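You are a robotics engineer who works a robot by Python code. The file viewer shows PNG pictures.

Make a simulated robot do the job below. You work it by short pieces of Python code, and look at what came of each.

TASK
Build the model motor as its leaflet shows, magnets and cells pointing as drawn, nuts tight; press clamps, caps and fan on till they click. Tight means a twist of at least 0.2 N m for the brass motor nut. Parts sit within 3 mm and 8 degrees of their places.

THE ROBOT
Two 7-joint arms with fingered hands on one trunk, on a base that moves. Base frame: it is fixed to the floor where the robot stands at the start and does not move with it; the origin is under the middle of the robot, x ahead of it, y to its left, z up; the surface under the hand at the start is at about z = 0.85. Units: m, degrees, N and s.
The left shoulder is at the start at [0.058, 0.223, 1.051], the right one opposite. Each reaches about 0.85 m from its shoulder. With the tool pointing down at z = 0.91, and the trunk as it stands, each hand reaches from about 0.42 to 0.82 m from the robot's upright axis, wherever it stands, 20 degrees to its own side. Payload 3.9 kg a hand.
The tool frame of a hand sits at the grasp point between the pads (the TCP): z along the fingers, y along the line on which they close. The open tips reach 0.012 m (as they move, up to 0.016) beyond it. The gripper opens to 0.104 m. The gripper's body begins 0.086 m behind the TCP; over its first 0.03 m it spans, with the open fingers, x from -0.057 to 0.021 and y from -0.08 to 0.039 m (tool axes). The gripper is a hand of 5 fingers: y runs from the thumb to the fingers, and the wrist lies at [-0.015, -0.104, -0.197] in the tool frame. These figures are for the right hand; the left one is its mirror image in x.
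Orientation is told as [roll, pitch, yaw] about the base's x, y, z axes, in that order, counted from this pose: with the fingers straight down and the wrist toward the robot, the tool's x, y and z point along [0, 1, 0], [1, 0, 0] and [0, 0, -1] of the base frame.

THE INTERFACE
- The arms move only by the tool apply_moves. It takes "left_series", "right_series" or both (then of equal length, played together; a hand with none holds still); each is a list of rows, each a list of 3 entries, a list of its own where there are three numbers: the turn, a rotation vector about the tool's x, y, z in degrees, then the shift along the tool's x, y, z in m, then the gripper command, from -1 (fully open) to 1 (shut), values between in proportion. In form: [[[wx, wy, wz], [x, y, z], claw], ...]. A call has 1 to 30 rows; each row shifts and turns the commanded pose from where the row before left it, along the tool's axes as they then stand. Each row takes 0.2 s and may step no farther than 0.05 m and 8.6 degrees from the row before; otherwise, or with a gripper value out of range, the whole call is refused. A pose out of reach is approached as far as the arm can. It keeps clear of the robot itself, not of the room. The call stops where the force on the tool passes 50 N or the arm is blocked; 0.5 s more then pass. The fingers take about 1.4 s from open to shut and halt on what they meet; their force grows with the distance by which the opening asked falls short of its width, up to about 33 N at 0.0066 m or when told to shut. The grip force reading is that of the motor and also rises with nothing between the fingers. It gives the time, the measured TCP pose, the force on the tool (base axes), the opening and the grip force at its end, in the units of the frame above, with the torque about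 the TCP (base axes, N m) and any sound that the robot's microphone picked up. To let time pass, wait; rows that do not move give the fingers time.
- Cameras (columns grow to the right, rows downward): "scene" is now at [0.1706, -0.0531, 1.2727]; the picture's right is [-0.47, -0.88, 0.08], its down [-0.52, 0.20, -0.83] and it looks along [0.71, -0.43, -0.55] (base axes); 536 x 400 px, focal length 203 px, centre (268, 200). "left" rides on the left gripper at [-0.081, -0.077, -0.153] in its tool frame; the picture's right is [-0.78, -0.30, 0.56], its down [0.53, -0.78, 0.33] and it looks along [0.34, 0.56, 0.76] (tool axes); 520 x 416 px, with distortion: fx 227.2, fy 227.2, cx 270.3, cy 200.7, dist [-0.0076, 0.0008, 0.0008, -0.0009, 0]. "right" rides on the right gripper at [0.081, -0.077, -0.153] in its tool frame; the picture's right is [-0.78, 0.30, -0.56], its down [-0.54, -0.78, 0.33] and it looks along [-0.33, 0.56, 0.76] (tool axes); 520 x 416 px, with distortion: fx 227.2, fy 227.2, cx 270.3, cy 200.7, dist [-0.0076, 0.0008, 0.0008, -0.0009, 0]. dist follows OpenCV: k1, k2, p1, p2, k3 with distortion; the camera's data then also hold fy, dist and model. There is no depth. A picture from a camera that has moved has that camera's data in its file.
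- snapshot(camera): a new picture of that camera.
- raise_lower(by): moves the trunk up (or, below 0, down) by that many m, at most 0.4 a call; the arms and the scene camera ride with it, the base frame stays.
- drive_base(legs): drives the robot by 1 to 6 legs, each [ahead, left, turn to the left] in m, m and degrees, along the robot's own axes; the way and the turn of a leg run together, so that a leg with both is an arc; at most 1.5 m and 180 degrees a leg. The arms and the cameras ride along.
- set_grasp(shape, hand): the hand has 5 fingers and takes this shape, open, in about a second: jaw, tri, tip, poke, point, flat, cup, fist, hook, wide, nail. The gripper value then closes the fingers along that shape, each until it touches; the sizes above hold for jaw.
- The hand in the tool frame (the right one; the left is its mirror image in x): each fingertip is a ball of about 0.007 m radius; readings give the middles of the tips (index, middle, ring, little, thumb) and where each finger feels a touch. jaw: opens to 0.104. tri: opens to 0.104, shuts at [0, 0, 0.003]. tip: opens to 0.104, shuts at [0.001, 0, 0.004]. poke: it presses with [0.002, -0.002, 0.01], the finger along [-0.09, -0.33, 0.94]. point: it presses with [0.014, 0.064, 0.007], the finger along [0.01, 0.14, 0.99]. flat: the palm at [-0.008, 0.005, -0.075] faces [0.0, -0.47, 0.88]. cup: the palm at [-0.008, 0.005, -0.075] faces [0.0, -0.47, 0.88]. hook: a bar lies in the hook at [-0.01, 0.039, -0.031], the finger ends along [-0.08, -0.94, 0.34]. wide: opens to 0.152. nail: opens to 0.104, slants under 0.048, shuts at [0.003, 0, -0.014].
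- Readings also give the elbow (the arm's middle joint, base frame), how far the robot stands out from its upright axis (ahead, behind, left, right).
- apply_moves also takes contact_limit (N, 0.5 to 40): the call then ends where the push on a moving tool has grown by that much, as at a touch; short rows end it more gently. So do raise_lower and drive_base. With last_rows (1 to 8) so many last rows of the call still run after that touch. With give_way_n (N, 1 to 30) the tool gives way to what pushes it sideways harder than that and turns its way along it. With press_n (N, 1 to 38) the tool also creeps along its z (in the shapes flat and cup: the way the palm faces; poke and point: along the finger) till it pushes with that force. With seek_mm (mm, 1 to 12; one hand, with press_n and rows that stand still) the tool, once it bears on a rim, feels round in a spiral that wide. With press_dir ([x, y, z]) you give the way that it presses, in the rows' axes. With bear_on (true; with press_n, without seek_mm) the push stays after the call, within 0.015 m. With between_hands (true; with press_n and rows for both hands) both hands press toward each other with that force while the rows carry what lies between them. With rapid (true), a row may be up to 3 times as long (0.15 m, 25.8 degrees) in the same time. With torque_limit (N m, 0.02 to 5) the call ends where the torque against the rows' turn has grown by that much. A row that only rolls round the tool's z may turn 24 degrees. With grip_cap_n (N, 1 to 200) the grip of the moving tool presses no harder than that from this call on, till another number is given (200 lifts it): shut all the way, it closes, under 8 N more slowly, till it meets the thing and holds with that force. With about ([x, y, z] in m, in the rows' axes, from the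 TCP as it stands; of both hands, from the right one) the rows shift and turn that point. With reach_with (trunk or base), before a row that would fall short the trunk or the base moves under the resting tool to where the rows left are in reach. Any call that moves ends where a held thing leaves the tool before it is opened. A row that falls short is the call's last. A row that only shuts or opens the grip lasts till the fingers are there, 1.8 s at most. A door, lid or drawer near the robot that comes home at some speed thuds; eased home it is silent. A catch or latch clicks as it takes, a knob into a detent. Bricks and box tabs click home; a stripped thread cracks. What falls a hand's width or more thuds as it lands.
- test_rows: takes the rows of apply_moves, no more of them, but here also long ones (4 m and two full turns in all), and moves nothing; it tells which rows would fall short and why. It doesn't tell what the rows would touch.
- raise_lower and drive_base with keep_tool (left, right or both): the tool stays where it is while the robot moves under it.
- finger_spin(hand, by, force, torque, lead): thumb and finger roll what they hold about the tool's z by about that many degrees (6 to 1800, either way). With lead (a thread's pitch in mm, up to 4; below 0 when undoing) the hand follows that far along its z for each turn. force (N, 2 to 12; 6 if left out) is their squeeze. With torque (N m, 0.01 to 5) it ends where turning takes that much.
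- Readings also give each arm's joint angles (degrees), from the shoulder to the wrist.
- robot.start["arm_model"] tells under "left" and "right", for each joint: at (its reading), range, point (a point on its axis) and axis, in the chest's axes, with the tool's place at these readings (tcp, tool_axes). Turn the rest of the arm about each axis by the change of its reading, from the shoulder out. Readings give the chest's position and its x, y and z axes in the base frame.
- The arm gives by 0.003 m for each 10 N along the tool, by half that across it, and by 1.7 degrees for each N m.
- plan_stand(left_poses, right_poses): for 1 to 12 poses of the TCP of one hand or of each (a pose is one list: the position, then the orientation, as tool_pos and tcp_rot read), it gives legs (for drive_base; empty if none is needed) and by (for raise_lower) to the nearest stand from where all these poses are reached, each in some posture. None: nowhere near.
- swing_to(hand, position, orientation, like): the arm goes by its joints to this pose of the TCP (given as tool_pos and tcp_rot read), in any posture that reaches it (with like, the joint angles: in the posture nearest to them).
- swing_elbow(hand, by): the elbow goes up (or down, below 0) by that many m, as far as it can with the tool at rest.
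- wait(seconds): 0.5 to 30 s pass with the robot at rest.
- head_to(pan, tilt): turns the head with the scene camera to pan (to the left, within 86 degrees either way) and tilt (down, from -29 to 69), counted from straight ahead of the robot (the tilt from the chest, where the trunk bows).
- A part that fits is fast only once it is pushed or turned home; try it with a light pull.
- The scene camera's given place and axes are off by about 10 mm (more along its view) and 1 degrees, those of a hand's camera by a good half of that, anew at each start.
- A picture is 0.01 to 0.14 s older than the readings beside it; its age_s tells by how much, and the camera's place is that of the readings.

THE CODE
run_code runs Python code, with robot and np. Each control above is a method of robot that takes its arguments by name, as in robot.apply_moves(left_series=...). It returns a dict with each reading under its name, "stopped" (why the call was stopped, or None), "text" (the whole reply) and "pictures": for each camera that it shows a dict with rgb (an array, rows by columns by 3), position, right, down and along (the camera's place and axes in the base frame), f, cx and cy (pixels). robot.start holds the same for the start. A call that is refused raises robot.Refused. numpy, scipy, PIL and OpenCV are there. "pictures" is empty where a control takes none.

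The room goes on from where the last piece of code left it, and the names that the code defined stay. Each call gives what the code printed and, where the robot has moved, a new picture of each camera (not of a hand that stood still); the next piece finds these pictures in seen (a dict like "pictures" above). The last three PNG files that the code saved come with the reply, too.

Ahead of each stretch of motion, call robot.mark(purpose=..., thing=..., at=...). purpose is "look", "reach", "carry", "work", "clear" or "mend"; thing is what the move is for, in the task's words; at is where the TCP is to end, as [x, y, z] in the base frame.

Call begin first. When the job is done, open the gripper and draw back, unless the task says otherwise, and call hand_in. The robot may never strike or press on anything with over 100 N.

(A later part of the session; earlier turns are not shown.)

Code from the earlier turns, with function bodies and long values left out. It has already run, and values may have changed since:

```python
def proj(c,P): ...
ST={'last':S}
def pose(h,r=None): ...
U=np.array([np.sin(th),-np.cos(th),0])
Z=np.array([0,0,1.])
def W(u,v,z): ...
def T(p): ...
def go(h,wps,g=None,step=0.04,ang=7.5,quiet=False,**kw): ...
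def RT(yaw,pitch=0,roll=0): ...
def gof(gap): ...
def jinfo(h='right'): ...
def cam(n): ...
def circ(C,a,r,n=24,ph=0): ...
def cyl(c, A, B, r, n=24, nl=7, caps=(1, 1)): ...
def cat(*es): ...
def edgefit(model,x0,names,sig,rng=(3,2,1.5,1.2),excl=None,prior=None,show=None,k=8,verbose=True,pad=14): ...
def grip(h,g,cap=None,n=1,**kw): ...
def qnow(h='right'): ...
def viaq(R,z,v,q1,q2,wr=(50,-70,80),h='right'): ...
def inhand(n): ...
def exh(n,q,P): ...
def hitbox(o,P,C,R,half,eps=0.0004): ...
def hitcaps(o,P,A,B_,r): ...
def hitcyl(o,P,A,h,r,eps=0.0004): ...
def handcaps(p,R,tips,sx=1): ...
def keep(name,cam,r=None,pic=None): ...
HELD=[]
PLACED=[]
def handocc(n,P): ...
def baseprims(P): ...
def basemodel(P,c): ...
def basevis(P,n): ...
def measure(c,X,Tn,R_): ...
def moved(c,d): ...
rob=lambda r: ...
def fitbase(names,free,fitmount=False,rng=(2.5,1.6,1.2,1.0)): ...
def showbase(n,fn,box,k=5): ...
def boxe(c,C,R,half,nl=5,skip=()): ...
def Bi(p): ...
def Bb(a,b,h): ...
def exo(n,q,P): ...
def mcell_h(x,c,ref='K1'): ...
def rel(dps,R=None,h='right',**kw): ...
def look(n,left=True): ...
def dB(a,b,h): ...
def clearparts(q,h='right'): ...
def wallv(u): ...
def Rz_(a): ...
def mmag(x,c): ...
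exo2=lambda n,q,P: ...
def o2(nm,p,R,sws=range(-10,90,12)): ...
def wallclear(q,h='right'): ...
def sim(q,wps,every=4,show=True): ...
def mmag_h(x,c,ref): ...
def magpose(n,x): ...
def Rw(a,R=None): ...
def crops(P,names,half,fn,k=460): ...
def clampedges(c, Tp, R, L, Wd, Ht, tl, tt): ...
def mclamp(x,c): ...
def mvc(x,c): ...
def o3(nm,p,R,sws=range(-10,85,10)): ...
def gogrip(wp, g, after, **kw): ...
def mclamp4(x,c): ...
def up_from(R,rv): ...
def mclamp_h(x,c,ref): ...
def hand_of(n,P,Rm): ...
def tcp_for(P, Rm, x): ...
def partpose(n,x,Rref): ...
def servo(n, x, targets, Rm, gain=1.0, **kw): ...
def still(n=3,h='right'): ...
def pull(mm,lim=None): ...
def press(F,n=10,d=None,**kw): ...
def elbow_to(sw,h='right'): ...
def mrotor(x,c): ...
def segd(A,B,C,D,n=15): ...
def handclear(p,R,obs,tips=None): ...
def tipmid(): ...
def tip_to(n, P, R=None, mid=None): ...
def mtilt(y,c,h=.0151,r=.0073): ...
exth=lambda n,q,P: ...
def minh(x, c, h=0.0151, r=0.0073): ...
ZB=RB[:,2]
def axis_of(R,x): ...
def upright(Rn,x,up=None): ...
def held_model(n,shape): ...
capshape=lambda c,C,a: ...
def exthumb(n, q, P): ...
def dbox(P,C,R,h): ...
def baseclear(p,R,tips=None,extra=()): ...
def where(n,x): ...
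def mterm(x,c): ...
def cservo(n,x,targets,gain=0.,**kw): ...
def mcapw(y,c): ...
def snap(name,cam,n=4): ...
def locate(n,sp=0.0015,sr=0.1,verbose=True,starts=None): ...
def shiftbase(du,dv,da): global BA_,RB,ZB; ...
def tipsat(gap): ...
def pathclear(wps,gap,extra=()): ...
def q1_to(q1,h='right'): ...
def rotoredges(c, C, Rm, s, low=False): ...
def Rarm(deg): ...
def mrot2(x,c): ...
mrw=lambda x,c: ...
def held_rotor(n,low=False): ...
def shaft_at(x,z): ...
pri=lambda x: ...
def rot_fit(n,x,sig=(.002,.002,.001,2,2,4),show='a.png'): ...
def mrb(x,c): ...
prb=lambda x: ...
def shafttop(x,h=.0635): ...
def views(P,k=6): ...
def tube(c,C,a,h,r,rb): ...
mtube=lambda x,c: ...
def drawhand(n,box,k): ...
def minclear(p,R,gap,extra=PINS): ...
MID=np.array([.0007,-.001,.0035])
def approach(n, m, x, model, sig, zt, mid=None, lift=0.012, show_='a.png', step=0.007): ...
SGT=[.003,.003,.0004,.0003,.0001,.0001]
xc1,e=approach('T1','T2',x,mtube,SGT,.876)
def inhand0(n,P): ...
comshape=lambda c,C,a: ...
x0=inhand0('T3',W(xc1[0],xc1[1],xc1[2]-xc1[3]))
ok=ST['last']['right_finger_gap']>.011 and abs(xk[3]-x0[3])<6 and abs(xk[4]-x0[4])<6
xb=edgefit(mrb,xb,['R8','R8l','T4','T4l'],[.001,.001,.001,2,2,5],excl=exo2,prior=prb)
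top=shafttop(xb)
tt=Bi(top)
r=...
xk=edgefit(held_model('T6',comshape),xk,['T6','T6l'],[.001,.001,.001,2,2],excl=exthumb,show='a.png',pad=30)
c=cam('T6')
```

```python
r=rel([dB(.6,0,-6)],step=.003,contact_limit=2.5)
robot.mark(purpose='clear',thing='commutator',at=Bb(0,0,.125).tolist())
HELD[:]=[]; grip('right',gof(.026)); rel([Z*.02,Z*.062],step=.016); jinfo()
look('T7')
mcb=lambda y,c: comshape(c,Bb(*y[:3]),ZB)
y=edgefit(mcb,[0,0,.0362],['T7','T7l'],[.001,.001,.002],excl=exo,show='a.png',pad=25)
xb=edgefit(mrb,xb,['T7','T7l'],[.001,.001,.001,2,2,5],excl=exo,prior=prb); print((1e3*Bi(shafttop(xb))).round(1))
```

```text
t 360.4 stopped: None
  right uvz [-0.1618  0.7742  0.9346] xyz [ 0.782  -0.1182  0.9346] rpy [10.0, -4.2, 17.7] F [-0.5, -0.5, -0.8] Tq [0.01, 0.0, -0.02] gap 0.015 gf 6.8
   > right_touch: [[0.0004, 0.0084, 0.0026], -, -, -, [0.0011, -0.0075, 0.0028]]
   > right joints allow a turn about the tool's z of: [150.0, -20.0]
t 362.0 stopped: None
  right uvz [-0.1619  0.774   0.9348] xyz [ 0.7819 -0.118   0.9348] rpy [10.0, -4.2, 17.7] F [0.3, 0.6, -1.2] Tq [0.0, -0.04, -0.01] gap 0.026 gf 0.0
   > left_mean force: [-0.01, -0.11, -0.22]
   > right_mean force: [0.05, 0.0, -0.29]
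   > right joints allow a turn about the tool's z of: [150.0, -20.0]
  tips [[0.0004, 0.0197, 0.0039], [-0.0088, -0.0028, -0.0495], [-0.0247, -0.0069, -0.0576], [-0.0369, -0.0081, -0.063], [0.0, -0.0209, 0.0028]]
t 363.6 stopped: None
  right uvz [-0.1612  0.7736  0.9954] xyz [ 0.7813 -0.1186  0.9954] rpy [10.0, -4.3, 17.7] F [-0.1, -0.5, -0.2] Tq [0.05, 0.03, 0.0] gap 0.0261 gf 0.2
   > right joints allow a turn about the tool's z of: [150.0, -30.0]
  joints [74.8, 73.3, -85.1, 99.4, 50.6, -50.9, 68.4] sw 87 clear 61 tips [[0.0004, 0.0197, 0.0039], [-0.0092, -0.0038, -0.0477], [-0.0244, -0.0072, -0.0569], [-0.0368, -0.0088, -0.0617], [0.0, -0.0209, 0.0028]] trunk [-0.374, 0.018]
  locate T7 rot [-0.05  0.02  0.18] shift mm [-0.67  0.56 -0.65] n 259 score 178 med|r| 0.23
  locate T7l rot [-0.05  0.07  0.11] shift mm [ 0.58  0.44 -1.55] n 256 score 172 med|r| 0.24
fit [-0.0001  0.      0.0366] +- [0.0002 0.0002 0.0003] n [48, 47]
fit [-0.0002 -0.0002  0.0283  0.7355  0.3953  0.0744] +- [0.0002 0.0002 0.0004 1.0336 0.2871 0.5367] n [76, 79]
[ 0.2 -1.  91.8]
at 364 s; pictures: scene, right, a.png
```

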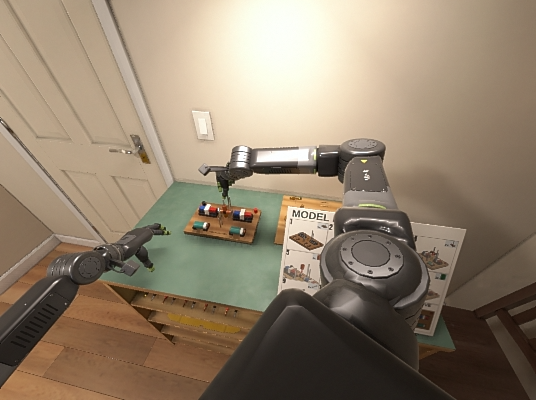

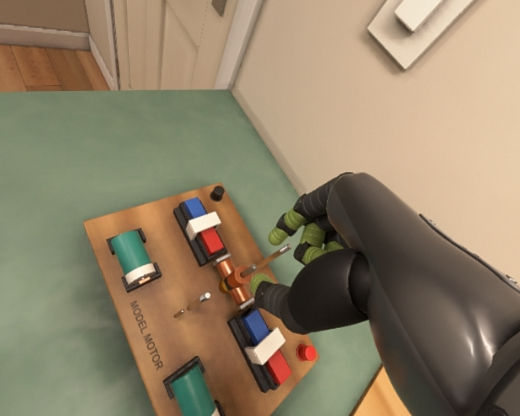

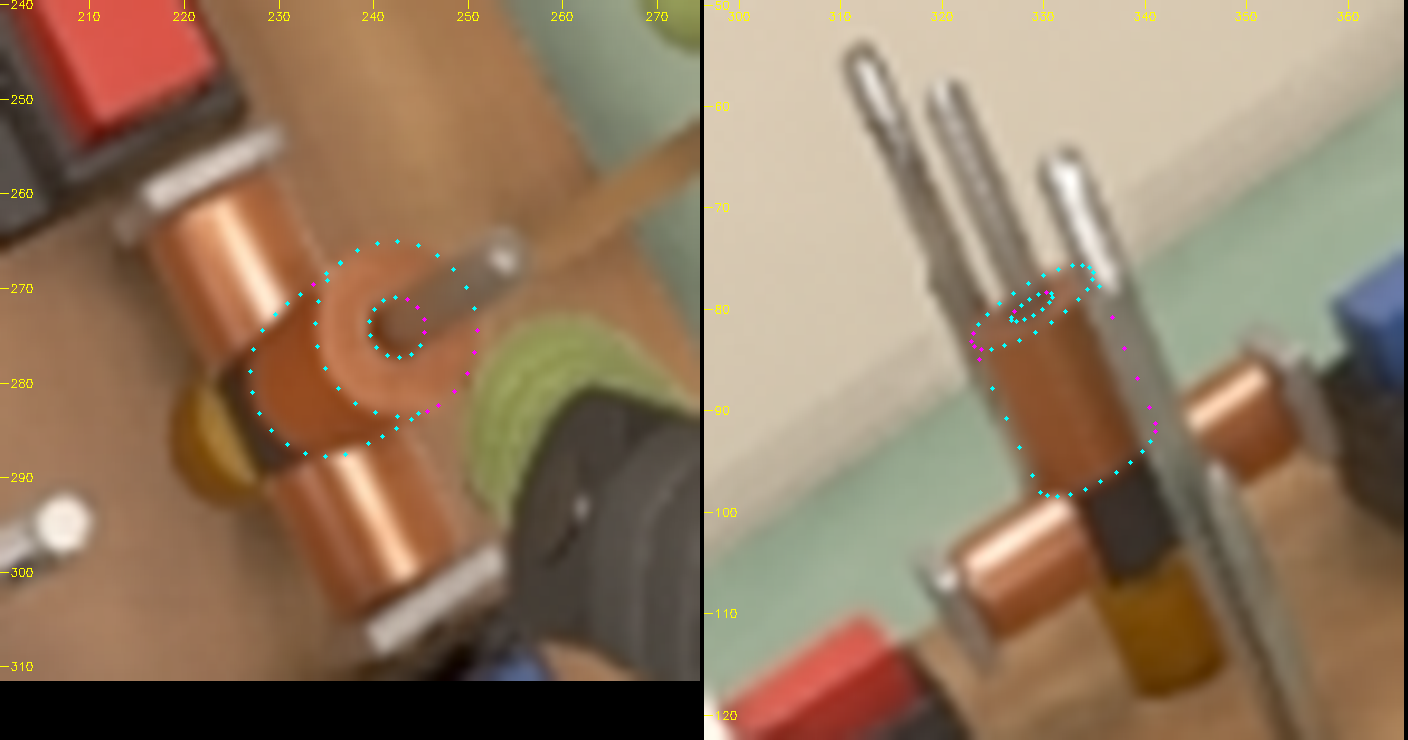

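```python
PLACED.append(('cyl',Bb(0,0,.0366),.0238,.009))
s1=edgefit(mtube,[.0935,.777,.904,.0455,.008,.0035],['T1','T2'],[.003,.003,.002,.002,.001,.001],show='a.png',excl=exo,k=6)
s2=edgefit(mtube,[.1435,.7775,.904,.0455,.008,.0035],['T1','T2'],[.003,.003,.002,.002,.001,.001],excl=exo,k=6)
def minclear2(p,R,gap,b):
    # as minclear, with flat-ended commutator and rotor left to the boxes
    return minclear(p,R,gap)
for nm,b,yws in (('back',.046,(40,60,75,90,110)),('front',-.046,(-90,-70,-55,-40,-20,20,40,60,90))):
  for rl in (10,18):
    for yw in yws:
        R=RT(yw,-3,rl); print(nm,rl,yw,[ (h,)+tuple(str(z) for z in minclear(Bb(0,b,h*1e-3)-R@MID,R,.024)) for h in (41,50,60,70)])
```

```text
Traceback (most recent call last):
  File "code190", line 2, in <module>
    s1=edgefit(mtube,[.0935,.777,.904,.0455,.008,.0035],['T1','T2'],[.003,.003,.002,.002,.001,.001],show='a.png',excl=exo,k=6)
  File "code36", line 61, in edgefit
    s=least_squares(f,x,x_scale=np.minimum(sig,np.maximum(sig*0.1,1e-4)),max_nfev=12); x=s.x
  File "code36", line 57, in f
    r=(((proj(c,model(y,c)[0])-e)*nr).sum(1)*w)[ok]/0.3; o.append(np.sign(r)*np.sqrt(np.log1p(r*r)))
         ~~~~~~~~~~~~~~~~~~~~~^~
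ValueError: operands could not be broadcast together with shapes (82,2) (84,2)
at 364 s; pictures: none, as the robot has not moved
```

```python
def tube(c,C,a,h,r,rb): 
    P,Tn=circ(C+a*h,a,rb,14); return cat(cyl(c,C,C+a*h,r,n=24,nl=9),(P,Tn,np.full(len(P),(c['position']-C-a*h)@a>0)))
s1=edgefit(mtube,[.0935,.777,.904,.0455,.008,.0035],['T1','T2'],[.003,.003,.002,.002,.001,.001],show='a.png',excl=exo,k=6)
s2=edgefit(mtube,[.1435,.7775,.904,.0455,.008,.0035],['T1','T2'],[.003,.003,.002,.002,.001,.001],excl=exo,k=6)
for nm,b,yws in (('back',.046,(40,60,75,90,110)),('front',-.046,(-90,-70,-55,-40,-20,20,40,60,90))):
  for rl in (10,18):
    for yw in yws:
        R=RT(yw,-3,rl); print(nm,rl,yw,[ (h,)+tuple(str(z) for z in minclear(Bb(0,b,h*1e-3)-R@MID,R,.024)) for h in (41,50,60,70)])
```

```text
fit [0.0973 0.776  0.9086 0.0437 0.0077 0.0029] +- [0.0012 0.0002 0.0015 0.0006 0.0001 0.0001] n [68, 68]
fit [0.1454 0.7769 0.9072 0.0441 0.0078 0.0031] +- [0.0009 0.0003 0.0021 0.001  0.0001 0.0001] n [66, 66]
back 10 40 [(41, '-0.1', '11', '0'), (50, '0.1', '11', '0'), (60, '2.1', 'studB', '4'), (70, '4.8', 'studB', '12')]
back 10 60 [(41, '2.1', 'studB', '4'), (50, '2.4', 'studB', '4'), (60, '2.1', 'studB', '4'), (70, '4.8', 'studB', '12')]
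back 10 75 [(41, '2.1', 'studB', '4'), (50, '2.4', 'studB', '4'), (60, '2.1', 'studB', '4'), (70, '4.8', 'studB', '12')]
back 10 90 [(41, '2.1', 'studB', '4'), (50, '2.4', 'studB', '4'), (60, '2.1', 'studB', '4'), (70, '4.8', 'studB', '12')]
back 10 110 [(41, '2.1', 'studB', '4'), (50, '2.4', 'studB', '4'), (60, '2.1', 'studB', '4'), (70, '4.8', 'studB', '12')]
back 18 40 [(41, '0.0', '11', '0'), (50, '0.2', '11', '0'), (60, '2.6', '11', '0'), (70, '4.8', 'studB', '12')]
back 18 60 [(41, '4.8', 'studB', '12'), (50, '4.8', 'studB', '12'), (60, '4.8', 'studB', '12'), (70, '4.8', 'studB', '12')]
back 18 75 [(41, '4.8', 'studB', '12'), (50, '4.8', 'studB', '12'), (60, '4.8', 'studB', '12'), (70, '4.8', 'studB', '12')]
back 18 90 [(41, '4.8', 'studB', '12'), (50, '4.8', 'studB', '12'), (60, '4.8', 'studB', '12'), (70, '4.8', 'studB', '12')]
back 18 110 [(41, '4.8', 'studB', '12'), (50, '4.8', 'studB', '12'), (60, '4.8', 'studB', '12'), (70, '4.8', 'studB', '12')]
front 10 -90 [(41, '2.1', 'studF', '4'), (50, '2.4', 'studF', '4'), (60, '2.1', 'studF', '4'), (70, '4.8', 'studF', '12')]
front 10 -70 [(41, '2.1', 'studF', '4'), (50, '2.4', 'studF', '4'), (60, '2.1', 'studF', '4'), (70, '4.8', 'studF', '12')]
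front 10 -55 [(41, '2.1', 'studF', '4'), (50, '2.4', 'studF', '4'), (60, '2.1', 'studF', '4'), (70, '4.8', 'studF', '12')]
front 10 -40 [(41, '-1.1', '12', '12'), (50, '-1.1', '12', '12'), (60, '1.1', '12', '12'), (70, '4.8', 'studF', '12')]
front 10 -20 [(41, '-6.3', '12', '12'), (50, '-6.2', '12', '12'), (60, '-2.8', '12', '12'), (70, '4.8', 'studF', '12')]
front 10 20 [(41, '-6.0', '10', '1'), (50, '-5.4', '12', '12'), (60, '-4.4', '9', '2'), (70, '-1.1', '9', '2')]
front 10 40 [(41, '-3.1', '9', '8'), (50, '-3.1', '9', '8'), (60, '-0.7', '9', '8'), (70, '4.8', 'studF', '12')]
front 10 60 [(41, '-9.6', '9', '11'), (50, '-9.7', '9', '11'), (60, '-7.0', '9', '11'), (70, '2.0', '9', '11')]
front 10 90 [(41, '-11.6', '9', '10'), (50, '-11.3', '9', '10'), (60, '-5.3', '9', '10'), (70, '4.6', '9', '10')]
front 18 -90 [(41, '4.8', 'studF', '12'), (50, '4.8', 'studF', '12'), (60, '4.8', 'studF', '12'), (70, '4.8', 'studF', '12')]
front 18 -70 [(41, '4.8', 'studF', '12'), (50, '4.8', 'studF', '12'), (60, '4.8', 'studF', '12'), (70, '4.8', 'studF', '12')]
front 18 -55 [(41, '2.7', '12', '12'), (50, '2.7', '12', '12'), (60, '4.3', '12', '12'), (70, '4.8', 'studF', '12')]
front 18 -40 [(41, '-1.2', '12', '12'), (50, '-1.1', '12', '12'), (60, '1.0', '12', '12'), (70, '4.8', 'studF', '12')]
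front 18 -20 [(41, '-6.3', '12', '12'), (50, '-6.3', '12', '12'), (60, '-2.9', '12', '12'), (70, '4.8', 'studF', '12')]
front 18 20 [(41, '-8.6', '10', '1'), (50, '-8.1', '9', '2'), (60, '-8.1', '9', '2'), (70, '-4.3', '9', '2')]
front 18 40 [(41, '-4.4', '9', '5'), (50, '-2.8', '9', '5'), (60, '-0.5', '9', '8'), (70, '4.3', '9', '8')]
front 18 60 [(41, '-12.5', '9', '8'), (50, '-12.3', '9', '8'), (60, '-10.9', '9', '8'), (70, '-1.5', '9', '8')]
front 18 90 [(41, '-9.4', '9', '10'), (50, '-9.6', '9', '10'), (60, '-9.3', '9', '10'), (70, '-1.3', '9', '10')]
at 364 s; pictures: a.png
```

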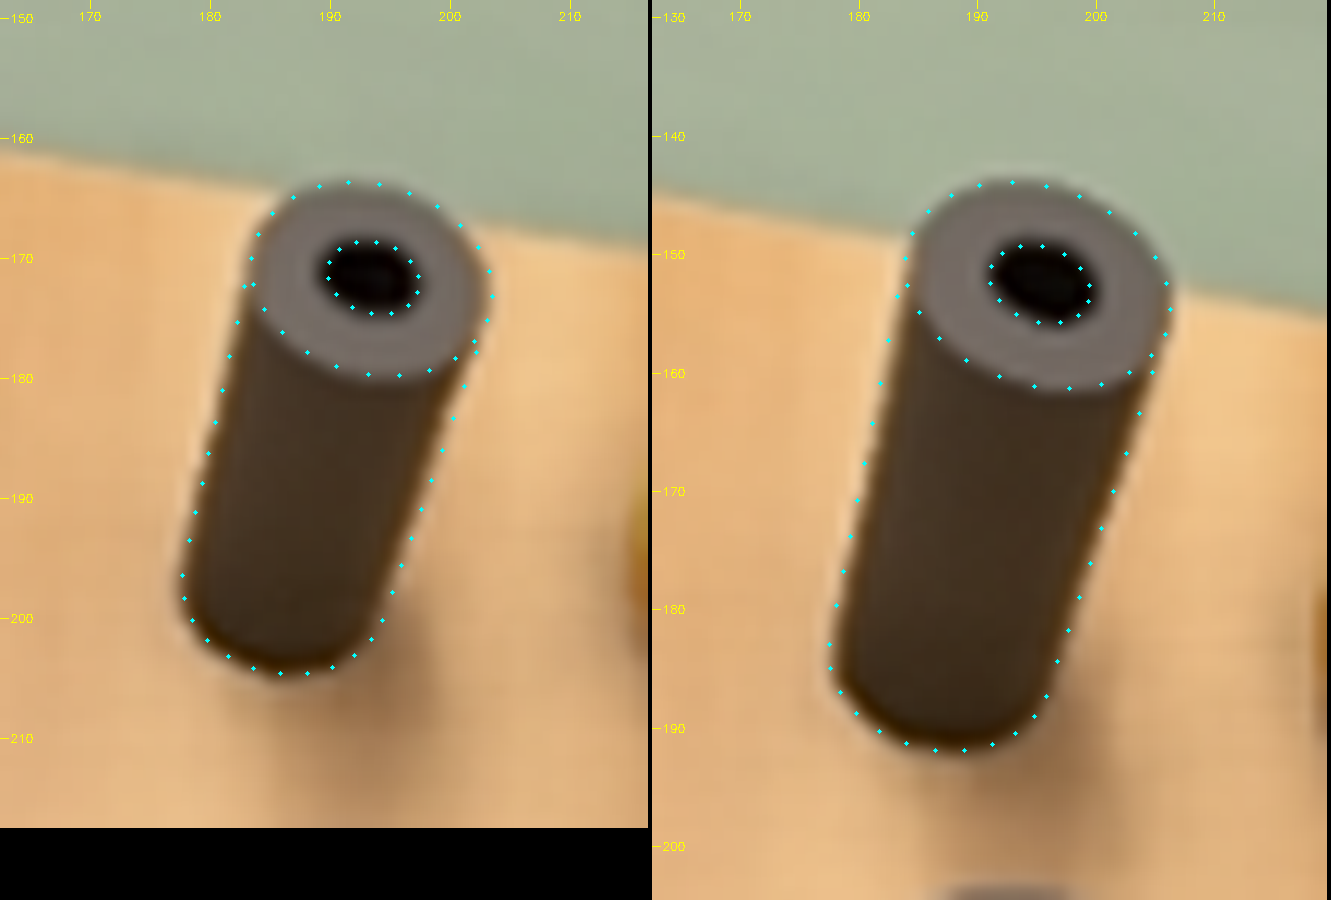

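```python
for yw,pt in ((-60,-3),(-75,-3),(-90,-3)):
  for h in (.145,.044):
    o3('front yaw %d h %.3f'%(yw,h),Bb(0,-.046,h),RT(yw,pt,12),range(15,90,15))
for h in (.145,.044): o3('back 80',Bb(0,.046,h),RT(80,-3,12),range(45,100,15))
for yw in (60,80,100,120): o3('pick sp1 %d'%yw,W(.0935,.776,.902),RT(yw,-3,12),range(45,90,15))
print(robot.start['arm_model']['right'] if False else '')
```

```text
front yaw -60 h 0.145
     sw  45 leaf +171 wall +236 [113, 29, -143, 79] [-83, 90, -16]  [97, -90, 164]
     sw  60 leaf +138 wall +236 [105, 35, -127, 79] [-94, 100, -16]  [86, -100, 164]
     sw  75 leaf +101 wall +236 [95, 40, -109, 79] [-106, 110, -17]  [74, -110, 163]
front yaw -60 h 0.044
     sw  45 leaf +126 wall +236 [99, 27, -141, 72] [-88, 84, -12]  [92, -84, 168]
     sw  60 leaf  +91 wall +236 [92, 33, -125, 72] [-100, 93, -13]  [80, -93, 167]
     sw  75 leaf  +53 wall +236 [83, 37, -107, 72] [-112, 102, -15]  [68, -102, 165]
front yaw -75 h 0.145
     sw  45 leaf +162 wall +224 [109, 26, -141, 68] [-75, 97, -10]
     sw  60 leaf +133 wall +224 [102, 32, -125, 68] [-87, 105, -9]
front yaw -75 h 0.044
     sw  45 leaf +120 wall +224 [95, 24, -139, 60] [-79, 90, -8]
     sw  60 leaf  +89 wall +224 [89, 29, -123, 60] [-92, 98, -8]
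     sw  75 leaf  +57 wall +224 [82, 32, -106, 60] [-105, 106, -9]
front yaw -90 h 0.145
     sw  45 leaf +152 wall +200 [105, 24, -140, 56] [-68, 103, -5]
     sw  60 leaf +128 wall +200 [99, 28, -124, 56] [-80, 110, -3]
front yaw -90 h 0.044
     sw  45 leaf +113 wall +200 [91, 21, -137, 47] [-71, 96, -5]
     sw  60 leaf  +88 wall +200 [86, 25, -122, 47] [-84, 102, -4]
     sw  75 leaf  +65 wall +200 [81, 27, -105, 47] [-98, 109, -4]
back 80
     sw  45 leaf +144 wall  +91 [-61, 125, 23, 64] [-7, 38, 125]
     sw  60 leaf +120 wall  +91 [111, 61, -137, 64] [-29, 40, 138]  [151, -40, -42]
     sw  75 leaf  +93 wall  +91 [96, 66, -112, 64] [-49, 46, 147]  [131, -46, -33]
     sw  90 leaf  +61 wall  +91 [78, 67, -81, 64] [-65, 53, 153]  [115, -53, -27]
back 80
     sw  45 leaf  +91 wall  +91 [97, 55, -142, 56] [-3, 34, 115]
     sw  60 leaf  +69 wall  +91 [87, 59, -121, 56] [-26, 36, 128]  [154, -36, -52]
     sw  75 leaf  +43 wall  +91 [74, 62, -96, 56] [-47, 40, 137]  [133, -40, -43]
     sw  90 leaf  +14 wall  +91 [60, 61, -71, 56] [-64, 47, 143]  [116, -47, -37]
pick sp1 60
     sw  45 leaf  +58 wall +158 [29, 104, -78, 99] [3, 13, 100]
     sw  60 leaf  +41 wall +158 [74, 105, -111, 99] [-48, 18, 142]  [132, -18, -38]
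     sw  75 leaf  +15 wall +158 [105, 111, -131, 99] [-71, 28, 158]  [109, -28, -22]
pick sp1 80
     sw  45 leaf  +77 wall +138 [15, 100, -63, 88] [-5, 32, 94]
     sw  60 leaf  +60 wall +138 [74, 100, -110, 88] [-31, 36, 112]  [149, -36, -68]
     sw  75 leaf  +29 wall +138 [113, 106, -137, 88] [-51, 43, 125]  [129, -43, -55]
pick sp1 100
     sw  45 leaf  +96 wall  +98 [-22, 98, -26, 77] [-10, 51, 84]
     sw  60 leaf  +73 wall  +98 [72, 93, -107, 77] [-28, 54, 96]  [152, -54, -84]
     sw  75 leaf  +39 wall  +98 [-46, 80, 23, 77] [-45, 60, 105]  [135, -60, -75]
pick sp1 120
     sw  45 leaf  +97 wall  +67 [-63, 101, 16, 66] [-15, 66, 74]
     sw  60 leaf  +70 wall  +67 [79, 85, -113, 66] [-31, 70, 83]  [149, -70, -97]
     sw  75 leaf  +38 wall  +67 [7, 82, -29, 66] [-45, 75, 90]  [135, -75, -90]
at 364 s; pictures: none, as the robot has not moved
```

```python
for rl in (6,12):
    for yw in (105,115,125,135):
        R=RT(yw,-3,rl); print('front',rl,yw,[ (h,)+tuple(str(z) for z in minclear(Bb(0,-.046,h*1e-3)-R@MID,R,.024)) for h in (41,50,60)])
for yw in (110,120,130):
  for h in (.145,.044): o3('front yaw %d h %.3f'%(yw,h),Bb(0,-.046,h),RT(yw,-3,10),range(45,100,15))
```

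```text
front 6 105 [(41, '-6.9', '9', '9'), (50, '-3.1', '9', '10'), (60, '0.1', 'studF', '4')]
front 6 115 [(41, '-0.3', '9', '9'), (50, '0.1', 'studF', '4'), (60, '0.1', 'studF', '4')]
front 6 125 [(41, '0.1', 'studF', '4'), (50, '0.1', 'studF', '4'), (60, '0.1', 'studF', '4')]
front 6 135 [(41, '0.1', 'studF', '4'), (50, '0.1', 'studF', '4'), (60, '0.1', 'studF', '4')]
front 12 105 [(41, '-6.9', '9', '9'), (50, '-4.4', '9', '9'), (60, '-1.2', '9', '10')]
front 12 115 [(41, '-1.4', '9', '6'), (50, '1.8', '9', '6'), (60, '3.1', 'studF', '4')]
front 12 125 [(41, '3.1', 'studF', '4'), (50, '3.3', 'studF', '4'), (60, '3.1', 'studF', '4')]
front 12 135 [(41, '-0.2', '9', '14'), (50, '1.6', '9', '14'), (60, '3.1', 'studF', '4')]
front yaw 110 h 0.145
     sw  45 leaf +153 wall +132 [-59, 128, 23, 72] [-5, 49, 104]
     sw  60 leaf +128 wall +132 [113, 59, -138, 72] [-25, 51, 116]  [155, -51, -64]
     sw  75 leaf  +97 wall +132 [98, 64, -113, 72] [-42, 56, 125]  [138, -56, -55]
     sw  90 leaf  +61 wall +132 [79, 65, -83, 72] [-58, 63, 132]  [122, -63, -48]
front yaw 110 h 0.044
     sw  60 leaf  +79 wall +132 [91, 58, -125, 65] [-25, 46, 108]  [155, -46, -72]
     sw  75 leaf  +48 wall +132 [77, 61, -99, 65] [-43, 51, 117]  [137, -51, -63]
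     sw  90 leaf  +14 wall +132 [61, 60, -73, 65] [-59, 58, 123]  [121, -58, -57]
front yaw 120 h 0.145
     sw  60 leaf +121 wall +117 [108, 56, -134, 65] [-23, 61, 106]  [157, -61, -74]
     sw  75 leaf  +94 wall +117 [96, 60, -111, 65] [-39, 65, 114]  [141, -65, -66]
     sw  90 leaf  +61 wall +117 [80, 61, -84, 65] [-54, 71, 121]  [126, -71, -59]
front yaw 120 h 0.044
     sw  45 leaf  +93 wall +117 [97, 50, -142, 57] [-5, 55, 90]
     sw  60 leaf  +70 wall +117 [88, 54, -122, 57] [-23, 57, 99]  [157, -57, -81]
     sw  75 leaf  +44 wall +117 [77, 57, -99, 57] [-40, 61, 106]  [140, -61, -74]
     sw  90 leaf  +14 wall +117 [64, 56, -76, 57] [-56, 66, 112]  [124, -66, -68]
front yaw 130 h 0.145
     sw  60 leaf +115 wall +106 [104, 53, -130, 57] [-22, 71, 98]  [158, -71, -82]
     sw  75 leaf  +91 wall +106 [94, 56, -109, 57] [-37, 74, 105]  [143, -74, -75]
     sw  90 leaf  +61 wall +106 [81, 57, -85, 57] [-52, 80, 110]  [128, -79, -70]
front yaw 130 h 0.044
     sw  45 leaf  +80 wall +106 [92, 46, -139, 48] [-7, 66, 84]
     sw  60 leaf  +61 wall +106 [86, 50, -120, 48] [-24, 67, 91]  [156, -67, -89]
     sw  75 leaf  +38 wall +106 [77, 52, -99, 48] [-39, 71, 97]  [141, -71, -83]
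     sw  90 leaf  +14 wall +106 [67, 51, -78, 48] [-54, 75, 101]  [126, -75, -79]
at 364 s; pictures: none, as the robot has not moved
```

```python
Rk=RT(112,-3,12); pk=W(.0935,.776,.8985)-Rk@MID; Rp=RT(124,-3,12); pb=Bb(0,-.046,.041)-Rp@MID
wpA=[(W(-.09,.775,1.005),RT(55,-3,11)),(W(.03,.775,.985),RT(95,-3,12)),(pk+Z*.026,Rk)]
q=sim(qnow(),wpA+[(pk,Rk)],3)
wpB=[(pk+Z*.06,Rk),(W(0,.75,1.01),RT(118,-3,12)),(pb+Z*.115+U*.02,Rp),(pb+Z*.1,Rp),(pb,Rp)]
sim(q,wpB,3)
print(handclear(pk,Rk,{'sp2':(W(.1435,.7775,.86),W(.1435,.7775,.90),.008),'nut':(W(.0876,.8158,.86),W(.0876,.8158,.865),.0135)},tipsat(.028)))
```

```text
[-0.102  0.775  1.004] yaw   52 [ 75  85 -86 101  72 -40  39] sw 84 leaf 75 wall 160
   [-0.046  0.775  0.998] yaw   70 [ 74  91 -87  97 106 -37  -8] sw 80 leaf 83 wall 157
   [0.006 0.775 0.989] yaw   87 [ 73  94 -90  89 130 -48 -45] sw 77 leaf 80 wall 124
   [0.064 0.776 0.953] yaw  104 [ 71  93 -95  78 142 -61 -75] sw 70 leaf 83 wall 90
   [0.092 0.777 0.902] yaw  112 [  66   88 -100   70  150  -64  -92] sw 61 leaf 72 wall 77
   err 0.0001 min leaf 64 wall 77 margin 14 end [  66   88 -100   70  150  -64  -92] sw 61
   [0.092 0.777 0.943] yaw  112 [ 70  92 -97  74 144 -68 -85] sw 67 leaf 81 wall 77
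   [0.036 0.761 0.991] yaw  116 [ 76  89 -90  78 136 -71 -73] sw 78 leaf 79 wall 87
   [-0.041  0.744  1.016] yaw  120 [ 79  79 -87  76 132 -74 -66] sw 85 leaf 73 wall 97
   [-0.123  0.731  1.029] yaw  123 [ 82  66 -87  66 130 -76 -63] sw 89 leaf 69 wall 105
   [-0.164  0.728  0.979] yaw  124 [ 78  57 -87  56 131 -73 -68] sw 86 leaf 49 wall 106
   [-0.164  0.728  0.917] yaw  124 [ 71  53 -87  50 133 -70 -75] sw 83 leaf 25 wall 106
   err 0.0001 min leaf 25 wall 77 margin 16 end [ 71  53 -87  50 133 -70 -75] sw 83
{'sp2': (np.float64(9.4), 13), 'nut': (np.float64(27.6), 12)}
at 364 s; pictures: none, as the robot has not moved
```

```python
robot.mark(purpose='reach',thing='black spacer',at=pk.tolist())
go('right',wpA,g=gof(.028)); jinfo()
snap('U1','right'); x=edgefit(mtube,[.0935,.776,.904,.0455,.008,.0032],['U1'],[.003,.003,.0004,.0005,.0002,.0002],excl=exo,rng=(4,3,2,1.5,1.2),show='b.png')
s1,e=approach('U1','U2',x,mtube,SGT,.898)
```

```text
t 366.4 stopped: None
  right uvz [0.0921 0.779  0.9287] xyz [ 0.698  -0.3579  0.9287] rpy [11.9, -3.0, 91.9] F [-0.1, 0.2, -1.0] Tq [-0.01, -0.02, 0.02] gap 0.028 gf 0.1
   > right joints allow a turn about the tool's z of: [50.0, -100.0]
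  joints [65.1, 91.0, -93.9, 73.0, 145.6, -66.0, -87.0] sw 65 clear 80 tips [[0.0009, 0.0208, 0.004], [-0.009, -0.0033, -0.0473], [-0.0244, -0.0072, -0.0569], [-0.0353, -0.008, -0.0617], [-0.0001, -0.0216, 0.0033]] trunk [-0.374, 0.018]
fit [0.0916 0.7779 0.904  0.0453 0.0079 0.003 ] +- [0.0004 0.0001 0.0008 0.0007 0.0001 0.0001] n [52]
t 368.0 stopped: None
  right uvz [0.0924 0.7763 0.9013] xyz [ 0.6954 -0.3572  0.9013] rpy [12.0, -2.9, 91.6] F [0.3, 0.2, -0.7] Tq [-0.01, 0.01, 0.02] gap 0.028 gf 0.1
   > right joints allow a turn about the tool's z of: [50.0, -100.0]
fit [0.0932 0.7753 0.9039 0.0453 0.0079 0.0031] +- [0.0004 0.0001 0.0008 0.0005 0.0001 0.0001] n [57]
part in tool [ 0.5 -0.6  3.4] tips [ 0.4 -0.4  3.6]
at 368 s; pictures: scene, right, b.png, a.png
```

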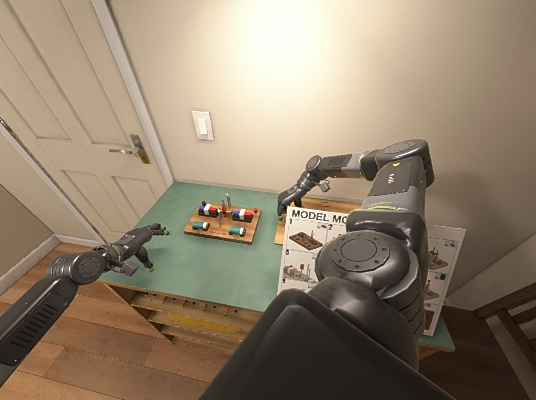

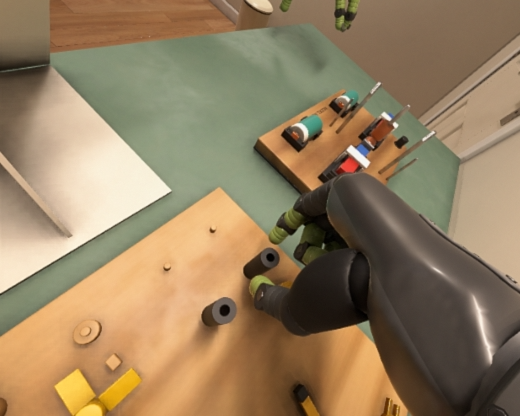

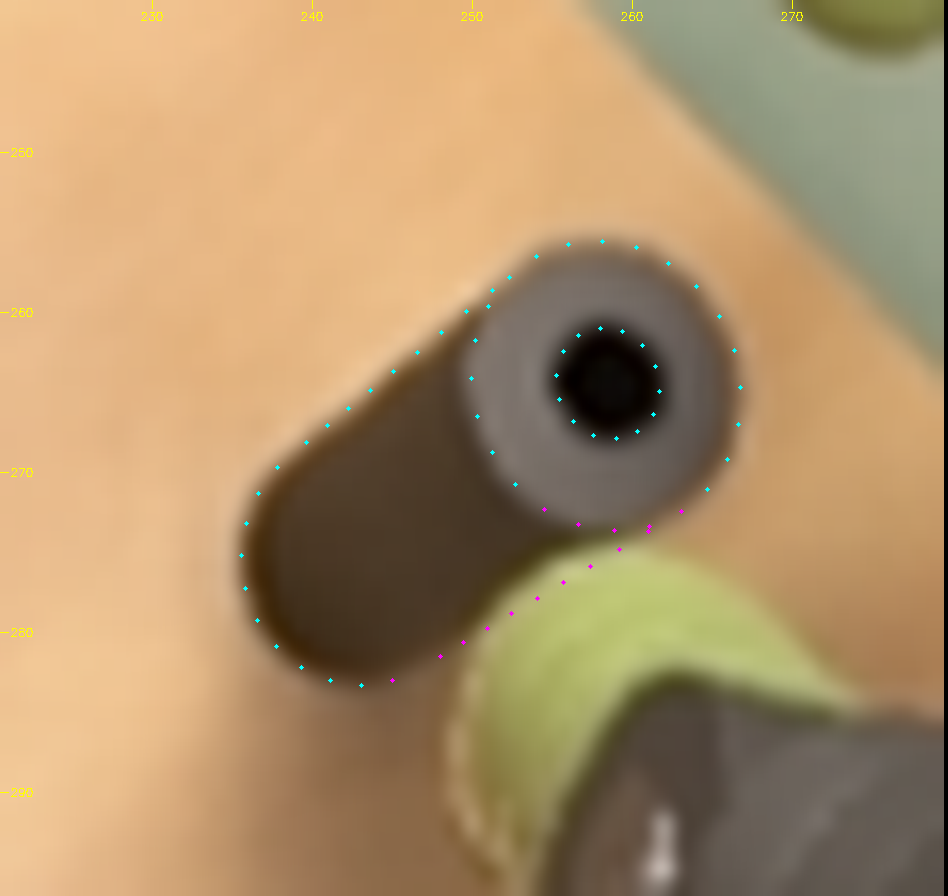

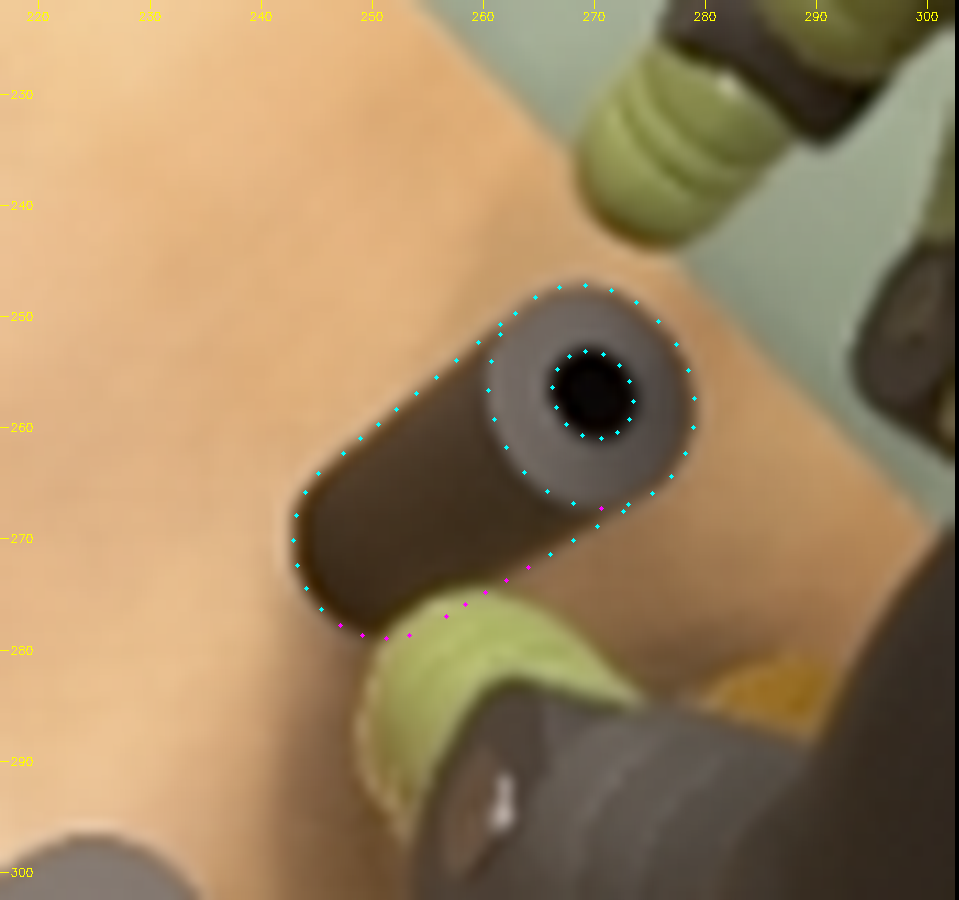

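```python
grip('right',1,7); snap('U3','right')
spshape=lambda c,C,a: tube(c,C,a,.0453,.0079,.0031)
x0=inhand0('U3',W(s1[0],s1[1],s1[2]-s1[3])); xk=edgefit(held_model('U3',spshape),x0,['U3'],[.002,.002,.0005,3,3],excl=exthumb); print(x0)
ok=ST['last']['right_finger_gap']>.009 and abs(xk[3]-x0[3])<6 and abs(xk[4]-x0[4])<6
if ok:
    robot.mark(purpose='carry',thing='black spacer',at=pb.tolist())
    up=np.array([np.sin(np.radians(-xk[4])),0,-1.]); HELD[:]=[(xk[:3],xk[:3]+axis_of(np.eye(3),xk)*.045,.0085)]
    p,R=pose('right'); Rp=upright(RT(124,-3,12),xk); ph=Bb(0,-.046,.101)-Rp@xk[:3]
    wpB=[(p+Z*.06,R),(W(0,.75,1.01),RT(118,-3,12)),(ph+Z*.012+U*.025,Rp)]
    rel([Z*.01]); go('right',wpB,step=.035); jinfo()
    if qnow()[0]<84: q1_to(92)
    go('right',[(ph+Z*.004,Rp),(ph,Rp)],step=.008); jinfo()
    look('U4'); xk=edgefit(held_model('U4',spshape),xk,['U4','U4l'],[.002,.002,.0015,4,4],excl=exthumb,show='a.png',pad=22); where('U4',xk)
```

```text
t 369.6 stopped: None
  right uvz [0.0922 0.7766 0.9011] xyz [ 0.6958 -0.3571  0.9011] rpy [12.0, -2.9, 91.6] F [0.0, 0.3, 0.0] Tq [0.01, 0.01, 0.0] gap 0.0092 gf 6.7
   > left_mean force: [0.11, -0.26, 0.04]
   > right_mean force: [-0.18, 0.07, 0.06]
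   > right_touch: [[0.0009, 0.0061, 0.004], -, -, -, [0.0016, -0.0089, 0.003]]
   > right joints allow a turn about the tool's z of: [50.0, -100.0]
  tips [[0.0017, 0.0101, 0.0037], [-0.0087, -0.0031, -0.0518], [-0.0238, -0.0067, -0.0597], [-0.0357, -0.0075, -0.0659], [0.0003, -0.0146, 0.003]]
fit [ -0.0071  -0.0029   0.0417   1.4431 -12.0157] +- [0.0004 0.0004 0.0009 0.4522 0.3745] n [47]
[ -0.0073  -0.0026   0.0418   2.9    -11.9844]
t 370.3 stopped: None
  right uvz [0.0916 0.7771 0.9128] xyz [ 0.6964 -0.3567  0.9128] rpy [11.9, -2.9, 91.6] F [0.2, 0.0, 0.2] Tq [0.02, 0.01, -0.02] gap 0.0092 gf 6.8
   > right_touch: [[0.0011, 0.0062, 0.0039], -, -, -, [0.0009, -0.0095, 0.0029]]
   > right joints allow a turn about the tool's z of: [50.0, -100.0]
t 373.1 stopped: None
  right uvz [-0.1413  0.7279  1.0255] xyz [ 0.7315 -0.1213  1.0255] rpy [12.2, -1.3, 103.8] F [0.3, -0.1, 0.2] Tq [0.01, -0.02, 0.01] gap 0.0088 gf 7.3
   > right_touch: [[0.0018, 0.0055, 0.0044], -, -, -, [0.0011, -0.0098, 0.0033]]
   > right joints allow a turn about the tool's z of: [210.0, -40.0]
  joints [83.4, 62.1, -88.2, 64.1, 128.4, -76.2, -62.1] sw 88 clear 72 tips [[0.0017, 0.0101, 0.0037], [-0.0087, -0.0018, -0.0591], [-0.0255, -0.0039, -0.0664], [-0.037, -0.0048, -0.0695], [0.0012, -0.0146, 0.0033]] trunk [-0.374, 0.018]
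  elbow by 0.021 [  92.   62. -103.   64.  136.  -73.  -65.]
t 374.1 stopped: None
  right uvz [-0.1416  0.7281  1.0253] xyz [ 0.7318 -0.1211  1.0253] rpy [12.1, -1.3, 103.8] F [-0.8, -0.4, -0.4] Tq [-0.01, 0.01, 0.03] gap 0.0088 gf 6.7
   > right_touch: [[0.0016, 0.0057, 0.003], -, -, -, [0.001, -0.0091, 0.0024]]
  joints [92.2, 61.8, -102.2, 64.2, 135.5, -73.2, -64.8] sw 81 clear 88 tips [[0.0017, 0.0101, 0.0037], [-0.0087, -0.0018, -0.0591], [-0.0255, -0.0039, -0.0664], [-0.037, -0.0048, -0.0695], [0.0012, -0.0146, 0.0033]] trunk [-0.374, 0.018]
t 375.3 stopped: None
  right uvz [-0.1643  0.7282  1.0182] xyz [ 0.7398 -0.0998  1.0182] rpy [12.1, -1.3, 103.8] F [0.2, 0.1, 0.4] Tq [0.01, -0.01, 0.01] gap 0.0087 gf 6.4
   > right_touch: [[0.0014, 0.0068, 0.0043], -, -, -, [0.0018, -0.0088, 0.0022]]
   > right joints allow a turn about the tool's z of: [210.0, -30.0]
  joints [90.2, 57.4, -101.1, 59.1, 136.0, -73.3, -65.7] sw 80 clear 83 tips [[0.0018, 0.01, 0.0039], [-0.0087, -0.0018, -0.0591], [-0.0255, -0.0039, -0.0664], [-0.037, -0.0048, -0.0695], [0.0027, -0.014, 0.004]] trunk [-0.374, 0.018]
  locate U4 rot [ 0.01 -0.    0.06] shift mm [-0.5   0.07 -0.77] n 213 score 140 med|r| 0.24
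  locate U4l rot [-0.08  0.09  0.1 ] shift mm [ 0.38  0.44 -1.69] n 267 score 179 med|r| 0.24
fit [ -0.0059  -0.0036   0.0423   3.1951 -11.0267] +- [0.0002 0.0003 0.0002 0.4775 0.3764] n [45, 45]
  part base at [  1.6 -46.5 102.1] mm; leans (a,b) [-2.1 -0.1]
at 375 s; pictures: scene, right, a.png
```

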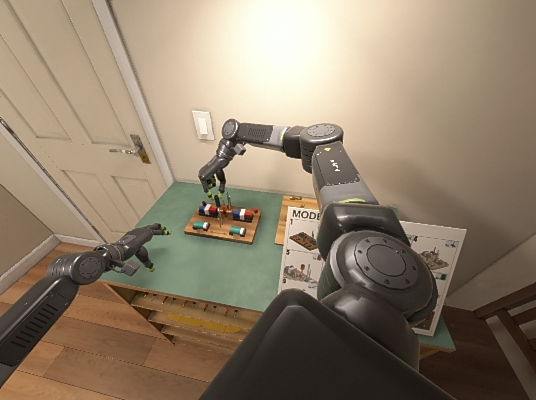

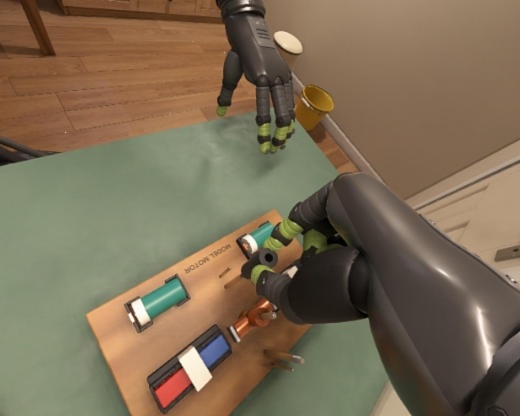

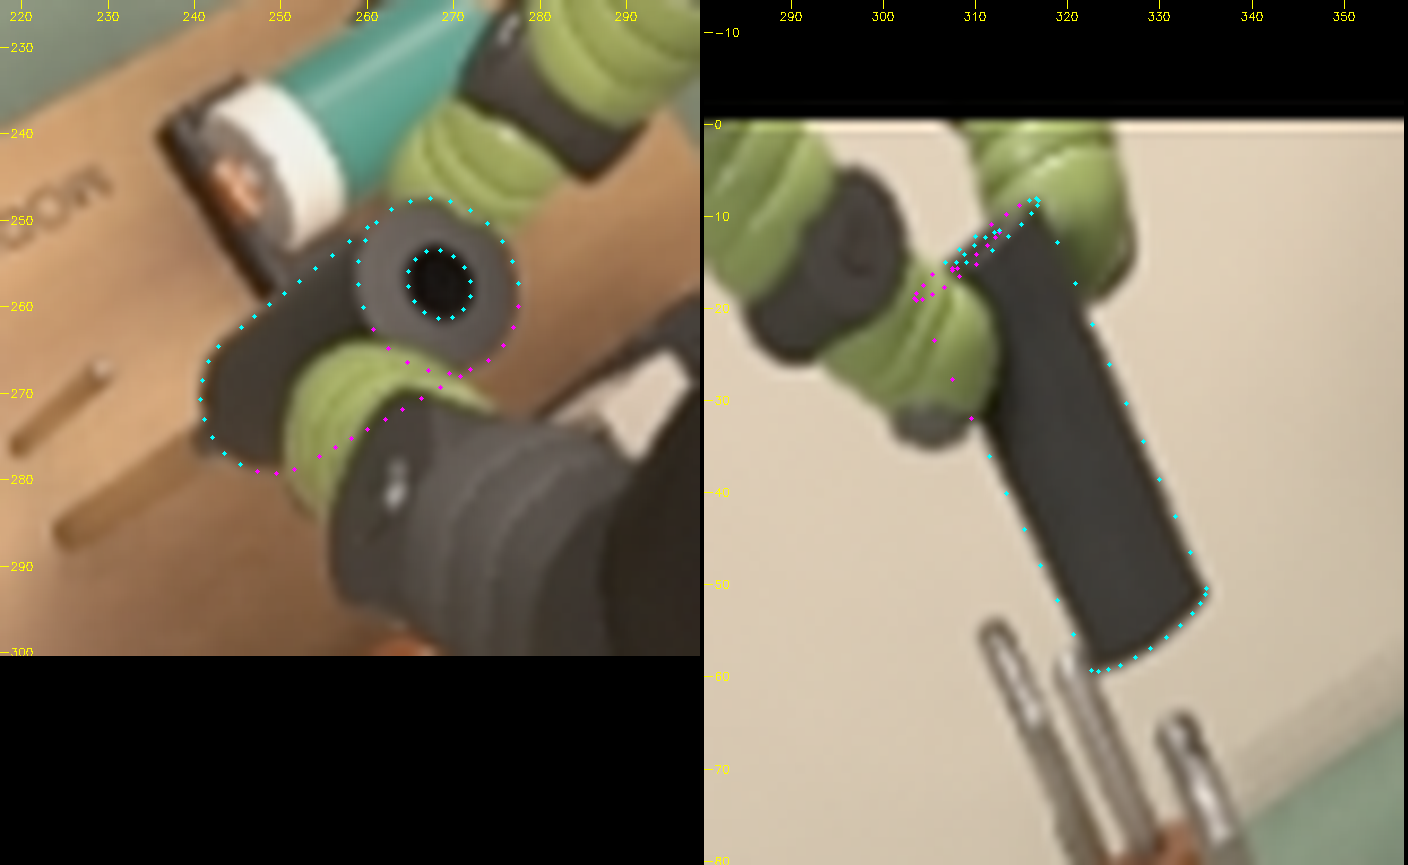

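```python
def studfit(n,b,lo=.01,hi=.086,show=None):
    m=lambda x,c: cyl(c,Bb(x[0],x[1],lo if c['cam']=='right' else max(lo,.062)),Bb(x[0],x[1],hi),x[2],n=8,nl=22,caps=(0,0))
    x=edgefit(m,[0,b,.0029],[n,n+'l'],[.001,.001,.0002],excl=exo2,show=show,verbose=False,rng=(1.5,1.2,1)); print('  stud',(1e3*x).round(2)); return x
sF=studfit('U4',-.046,show='b.png')
cservo('U4',xk,[Bb(sF[0],sF[1],.0935)],gain=.9,step=.003,contact_limit=2)
look('U5'); xk=edgefit(held_model('U5',spshape),xk,['U5','U5l'],[.001,.001,.0007,2,2],excl=exthumb,show='a.png',pad=22); where('U5',xk); sF=studfit('U5',-.046)
```

```text
stud [  0.19 -45.91   2.93]
t 376.6 stopped: None
  right uvz [-0.1663  0.7295  1.0086] xyz [ 0.7417 -0.0984  1.0086] rpy [11.4, -3.1, 103.5] F [-0.6, 0.0, -0.7] Tq [0.0, 0.01, -0.02] gap 0.0087 gf 7.2
   > right_touch: [[0.001, 0.0062, 0.0041], -, -, -, [0.002, -0.0094, 0.0032]]
   > right joints allow a turn about the tool's z of: [210.0, -40.0]
  locate U5 rot [-0.03  0.    0.13] shift mm [ 1.23 -0.19 -0.47] n 204 score 131 med|r| 0.23
  locate U5l rot [-0.08  0.09  0.1 ] shift mm [ 0.52  0.58 -1.73] n 261 score 176 med|r| 0.22
fit [ -0.0059  -0.0037   0.0421   3.1409 -11.1152] +- [0.0002 0.0003 0.0002 0.4635 0.3771] n [45, 48]
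  part base at [ -0.  -45.8  92.9] mm; leans (a,b) [-0.2  0.2]
  stud [  0.11 -45.87   2.93]
at 377 s; pictures: scene, right, b.png, a.png
```

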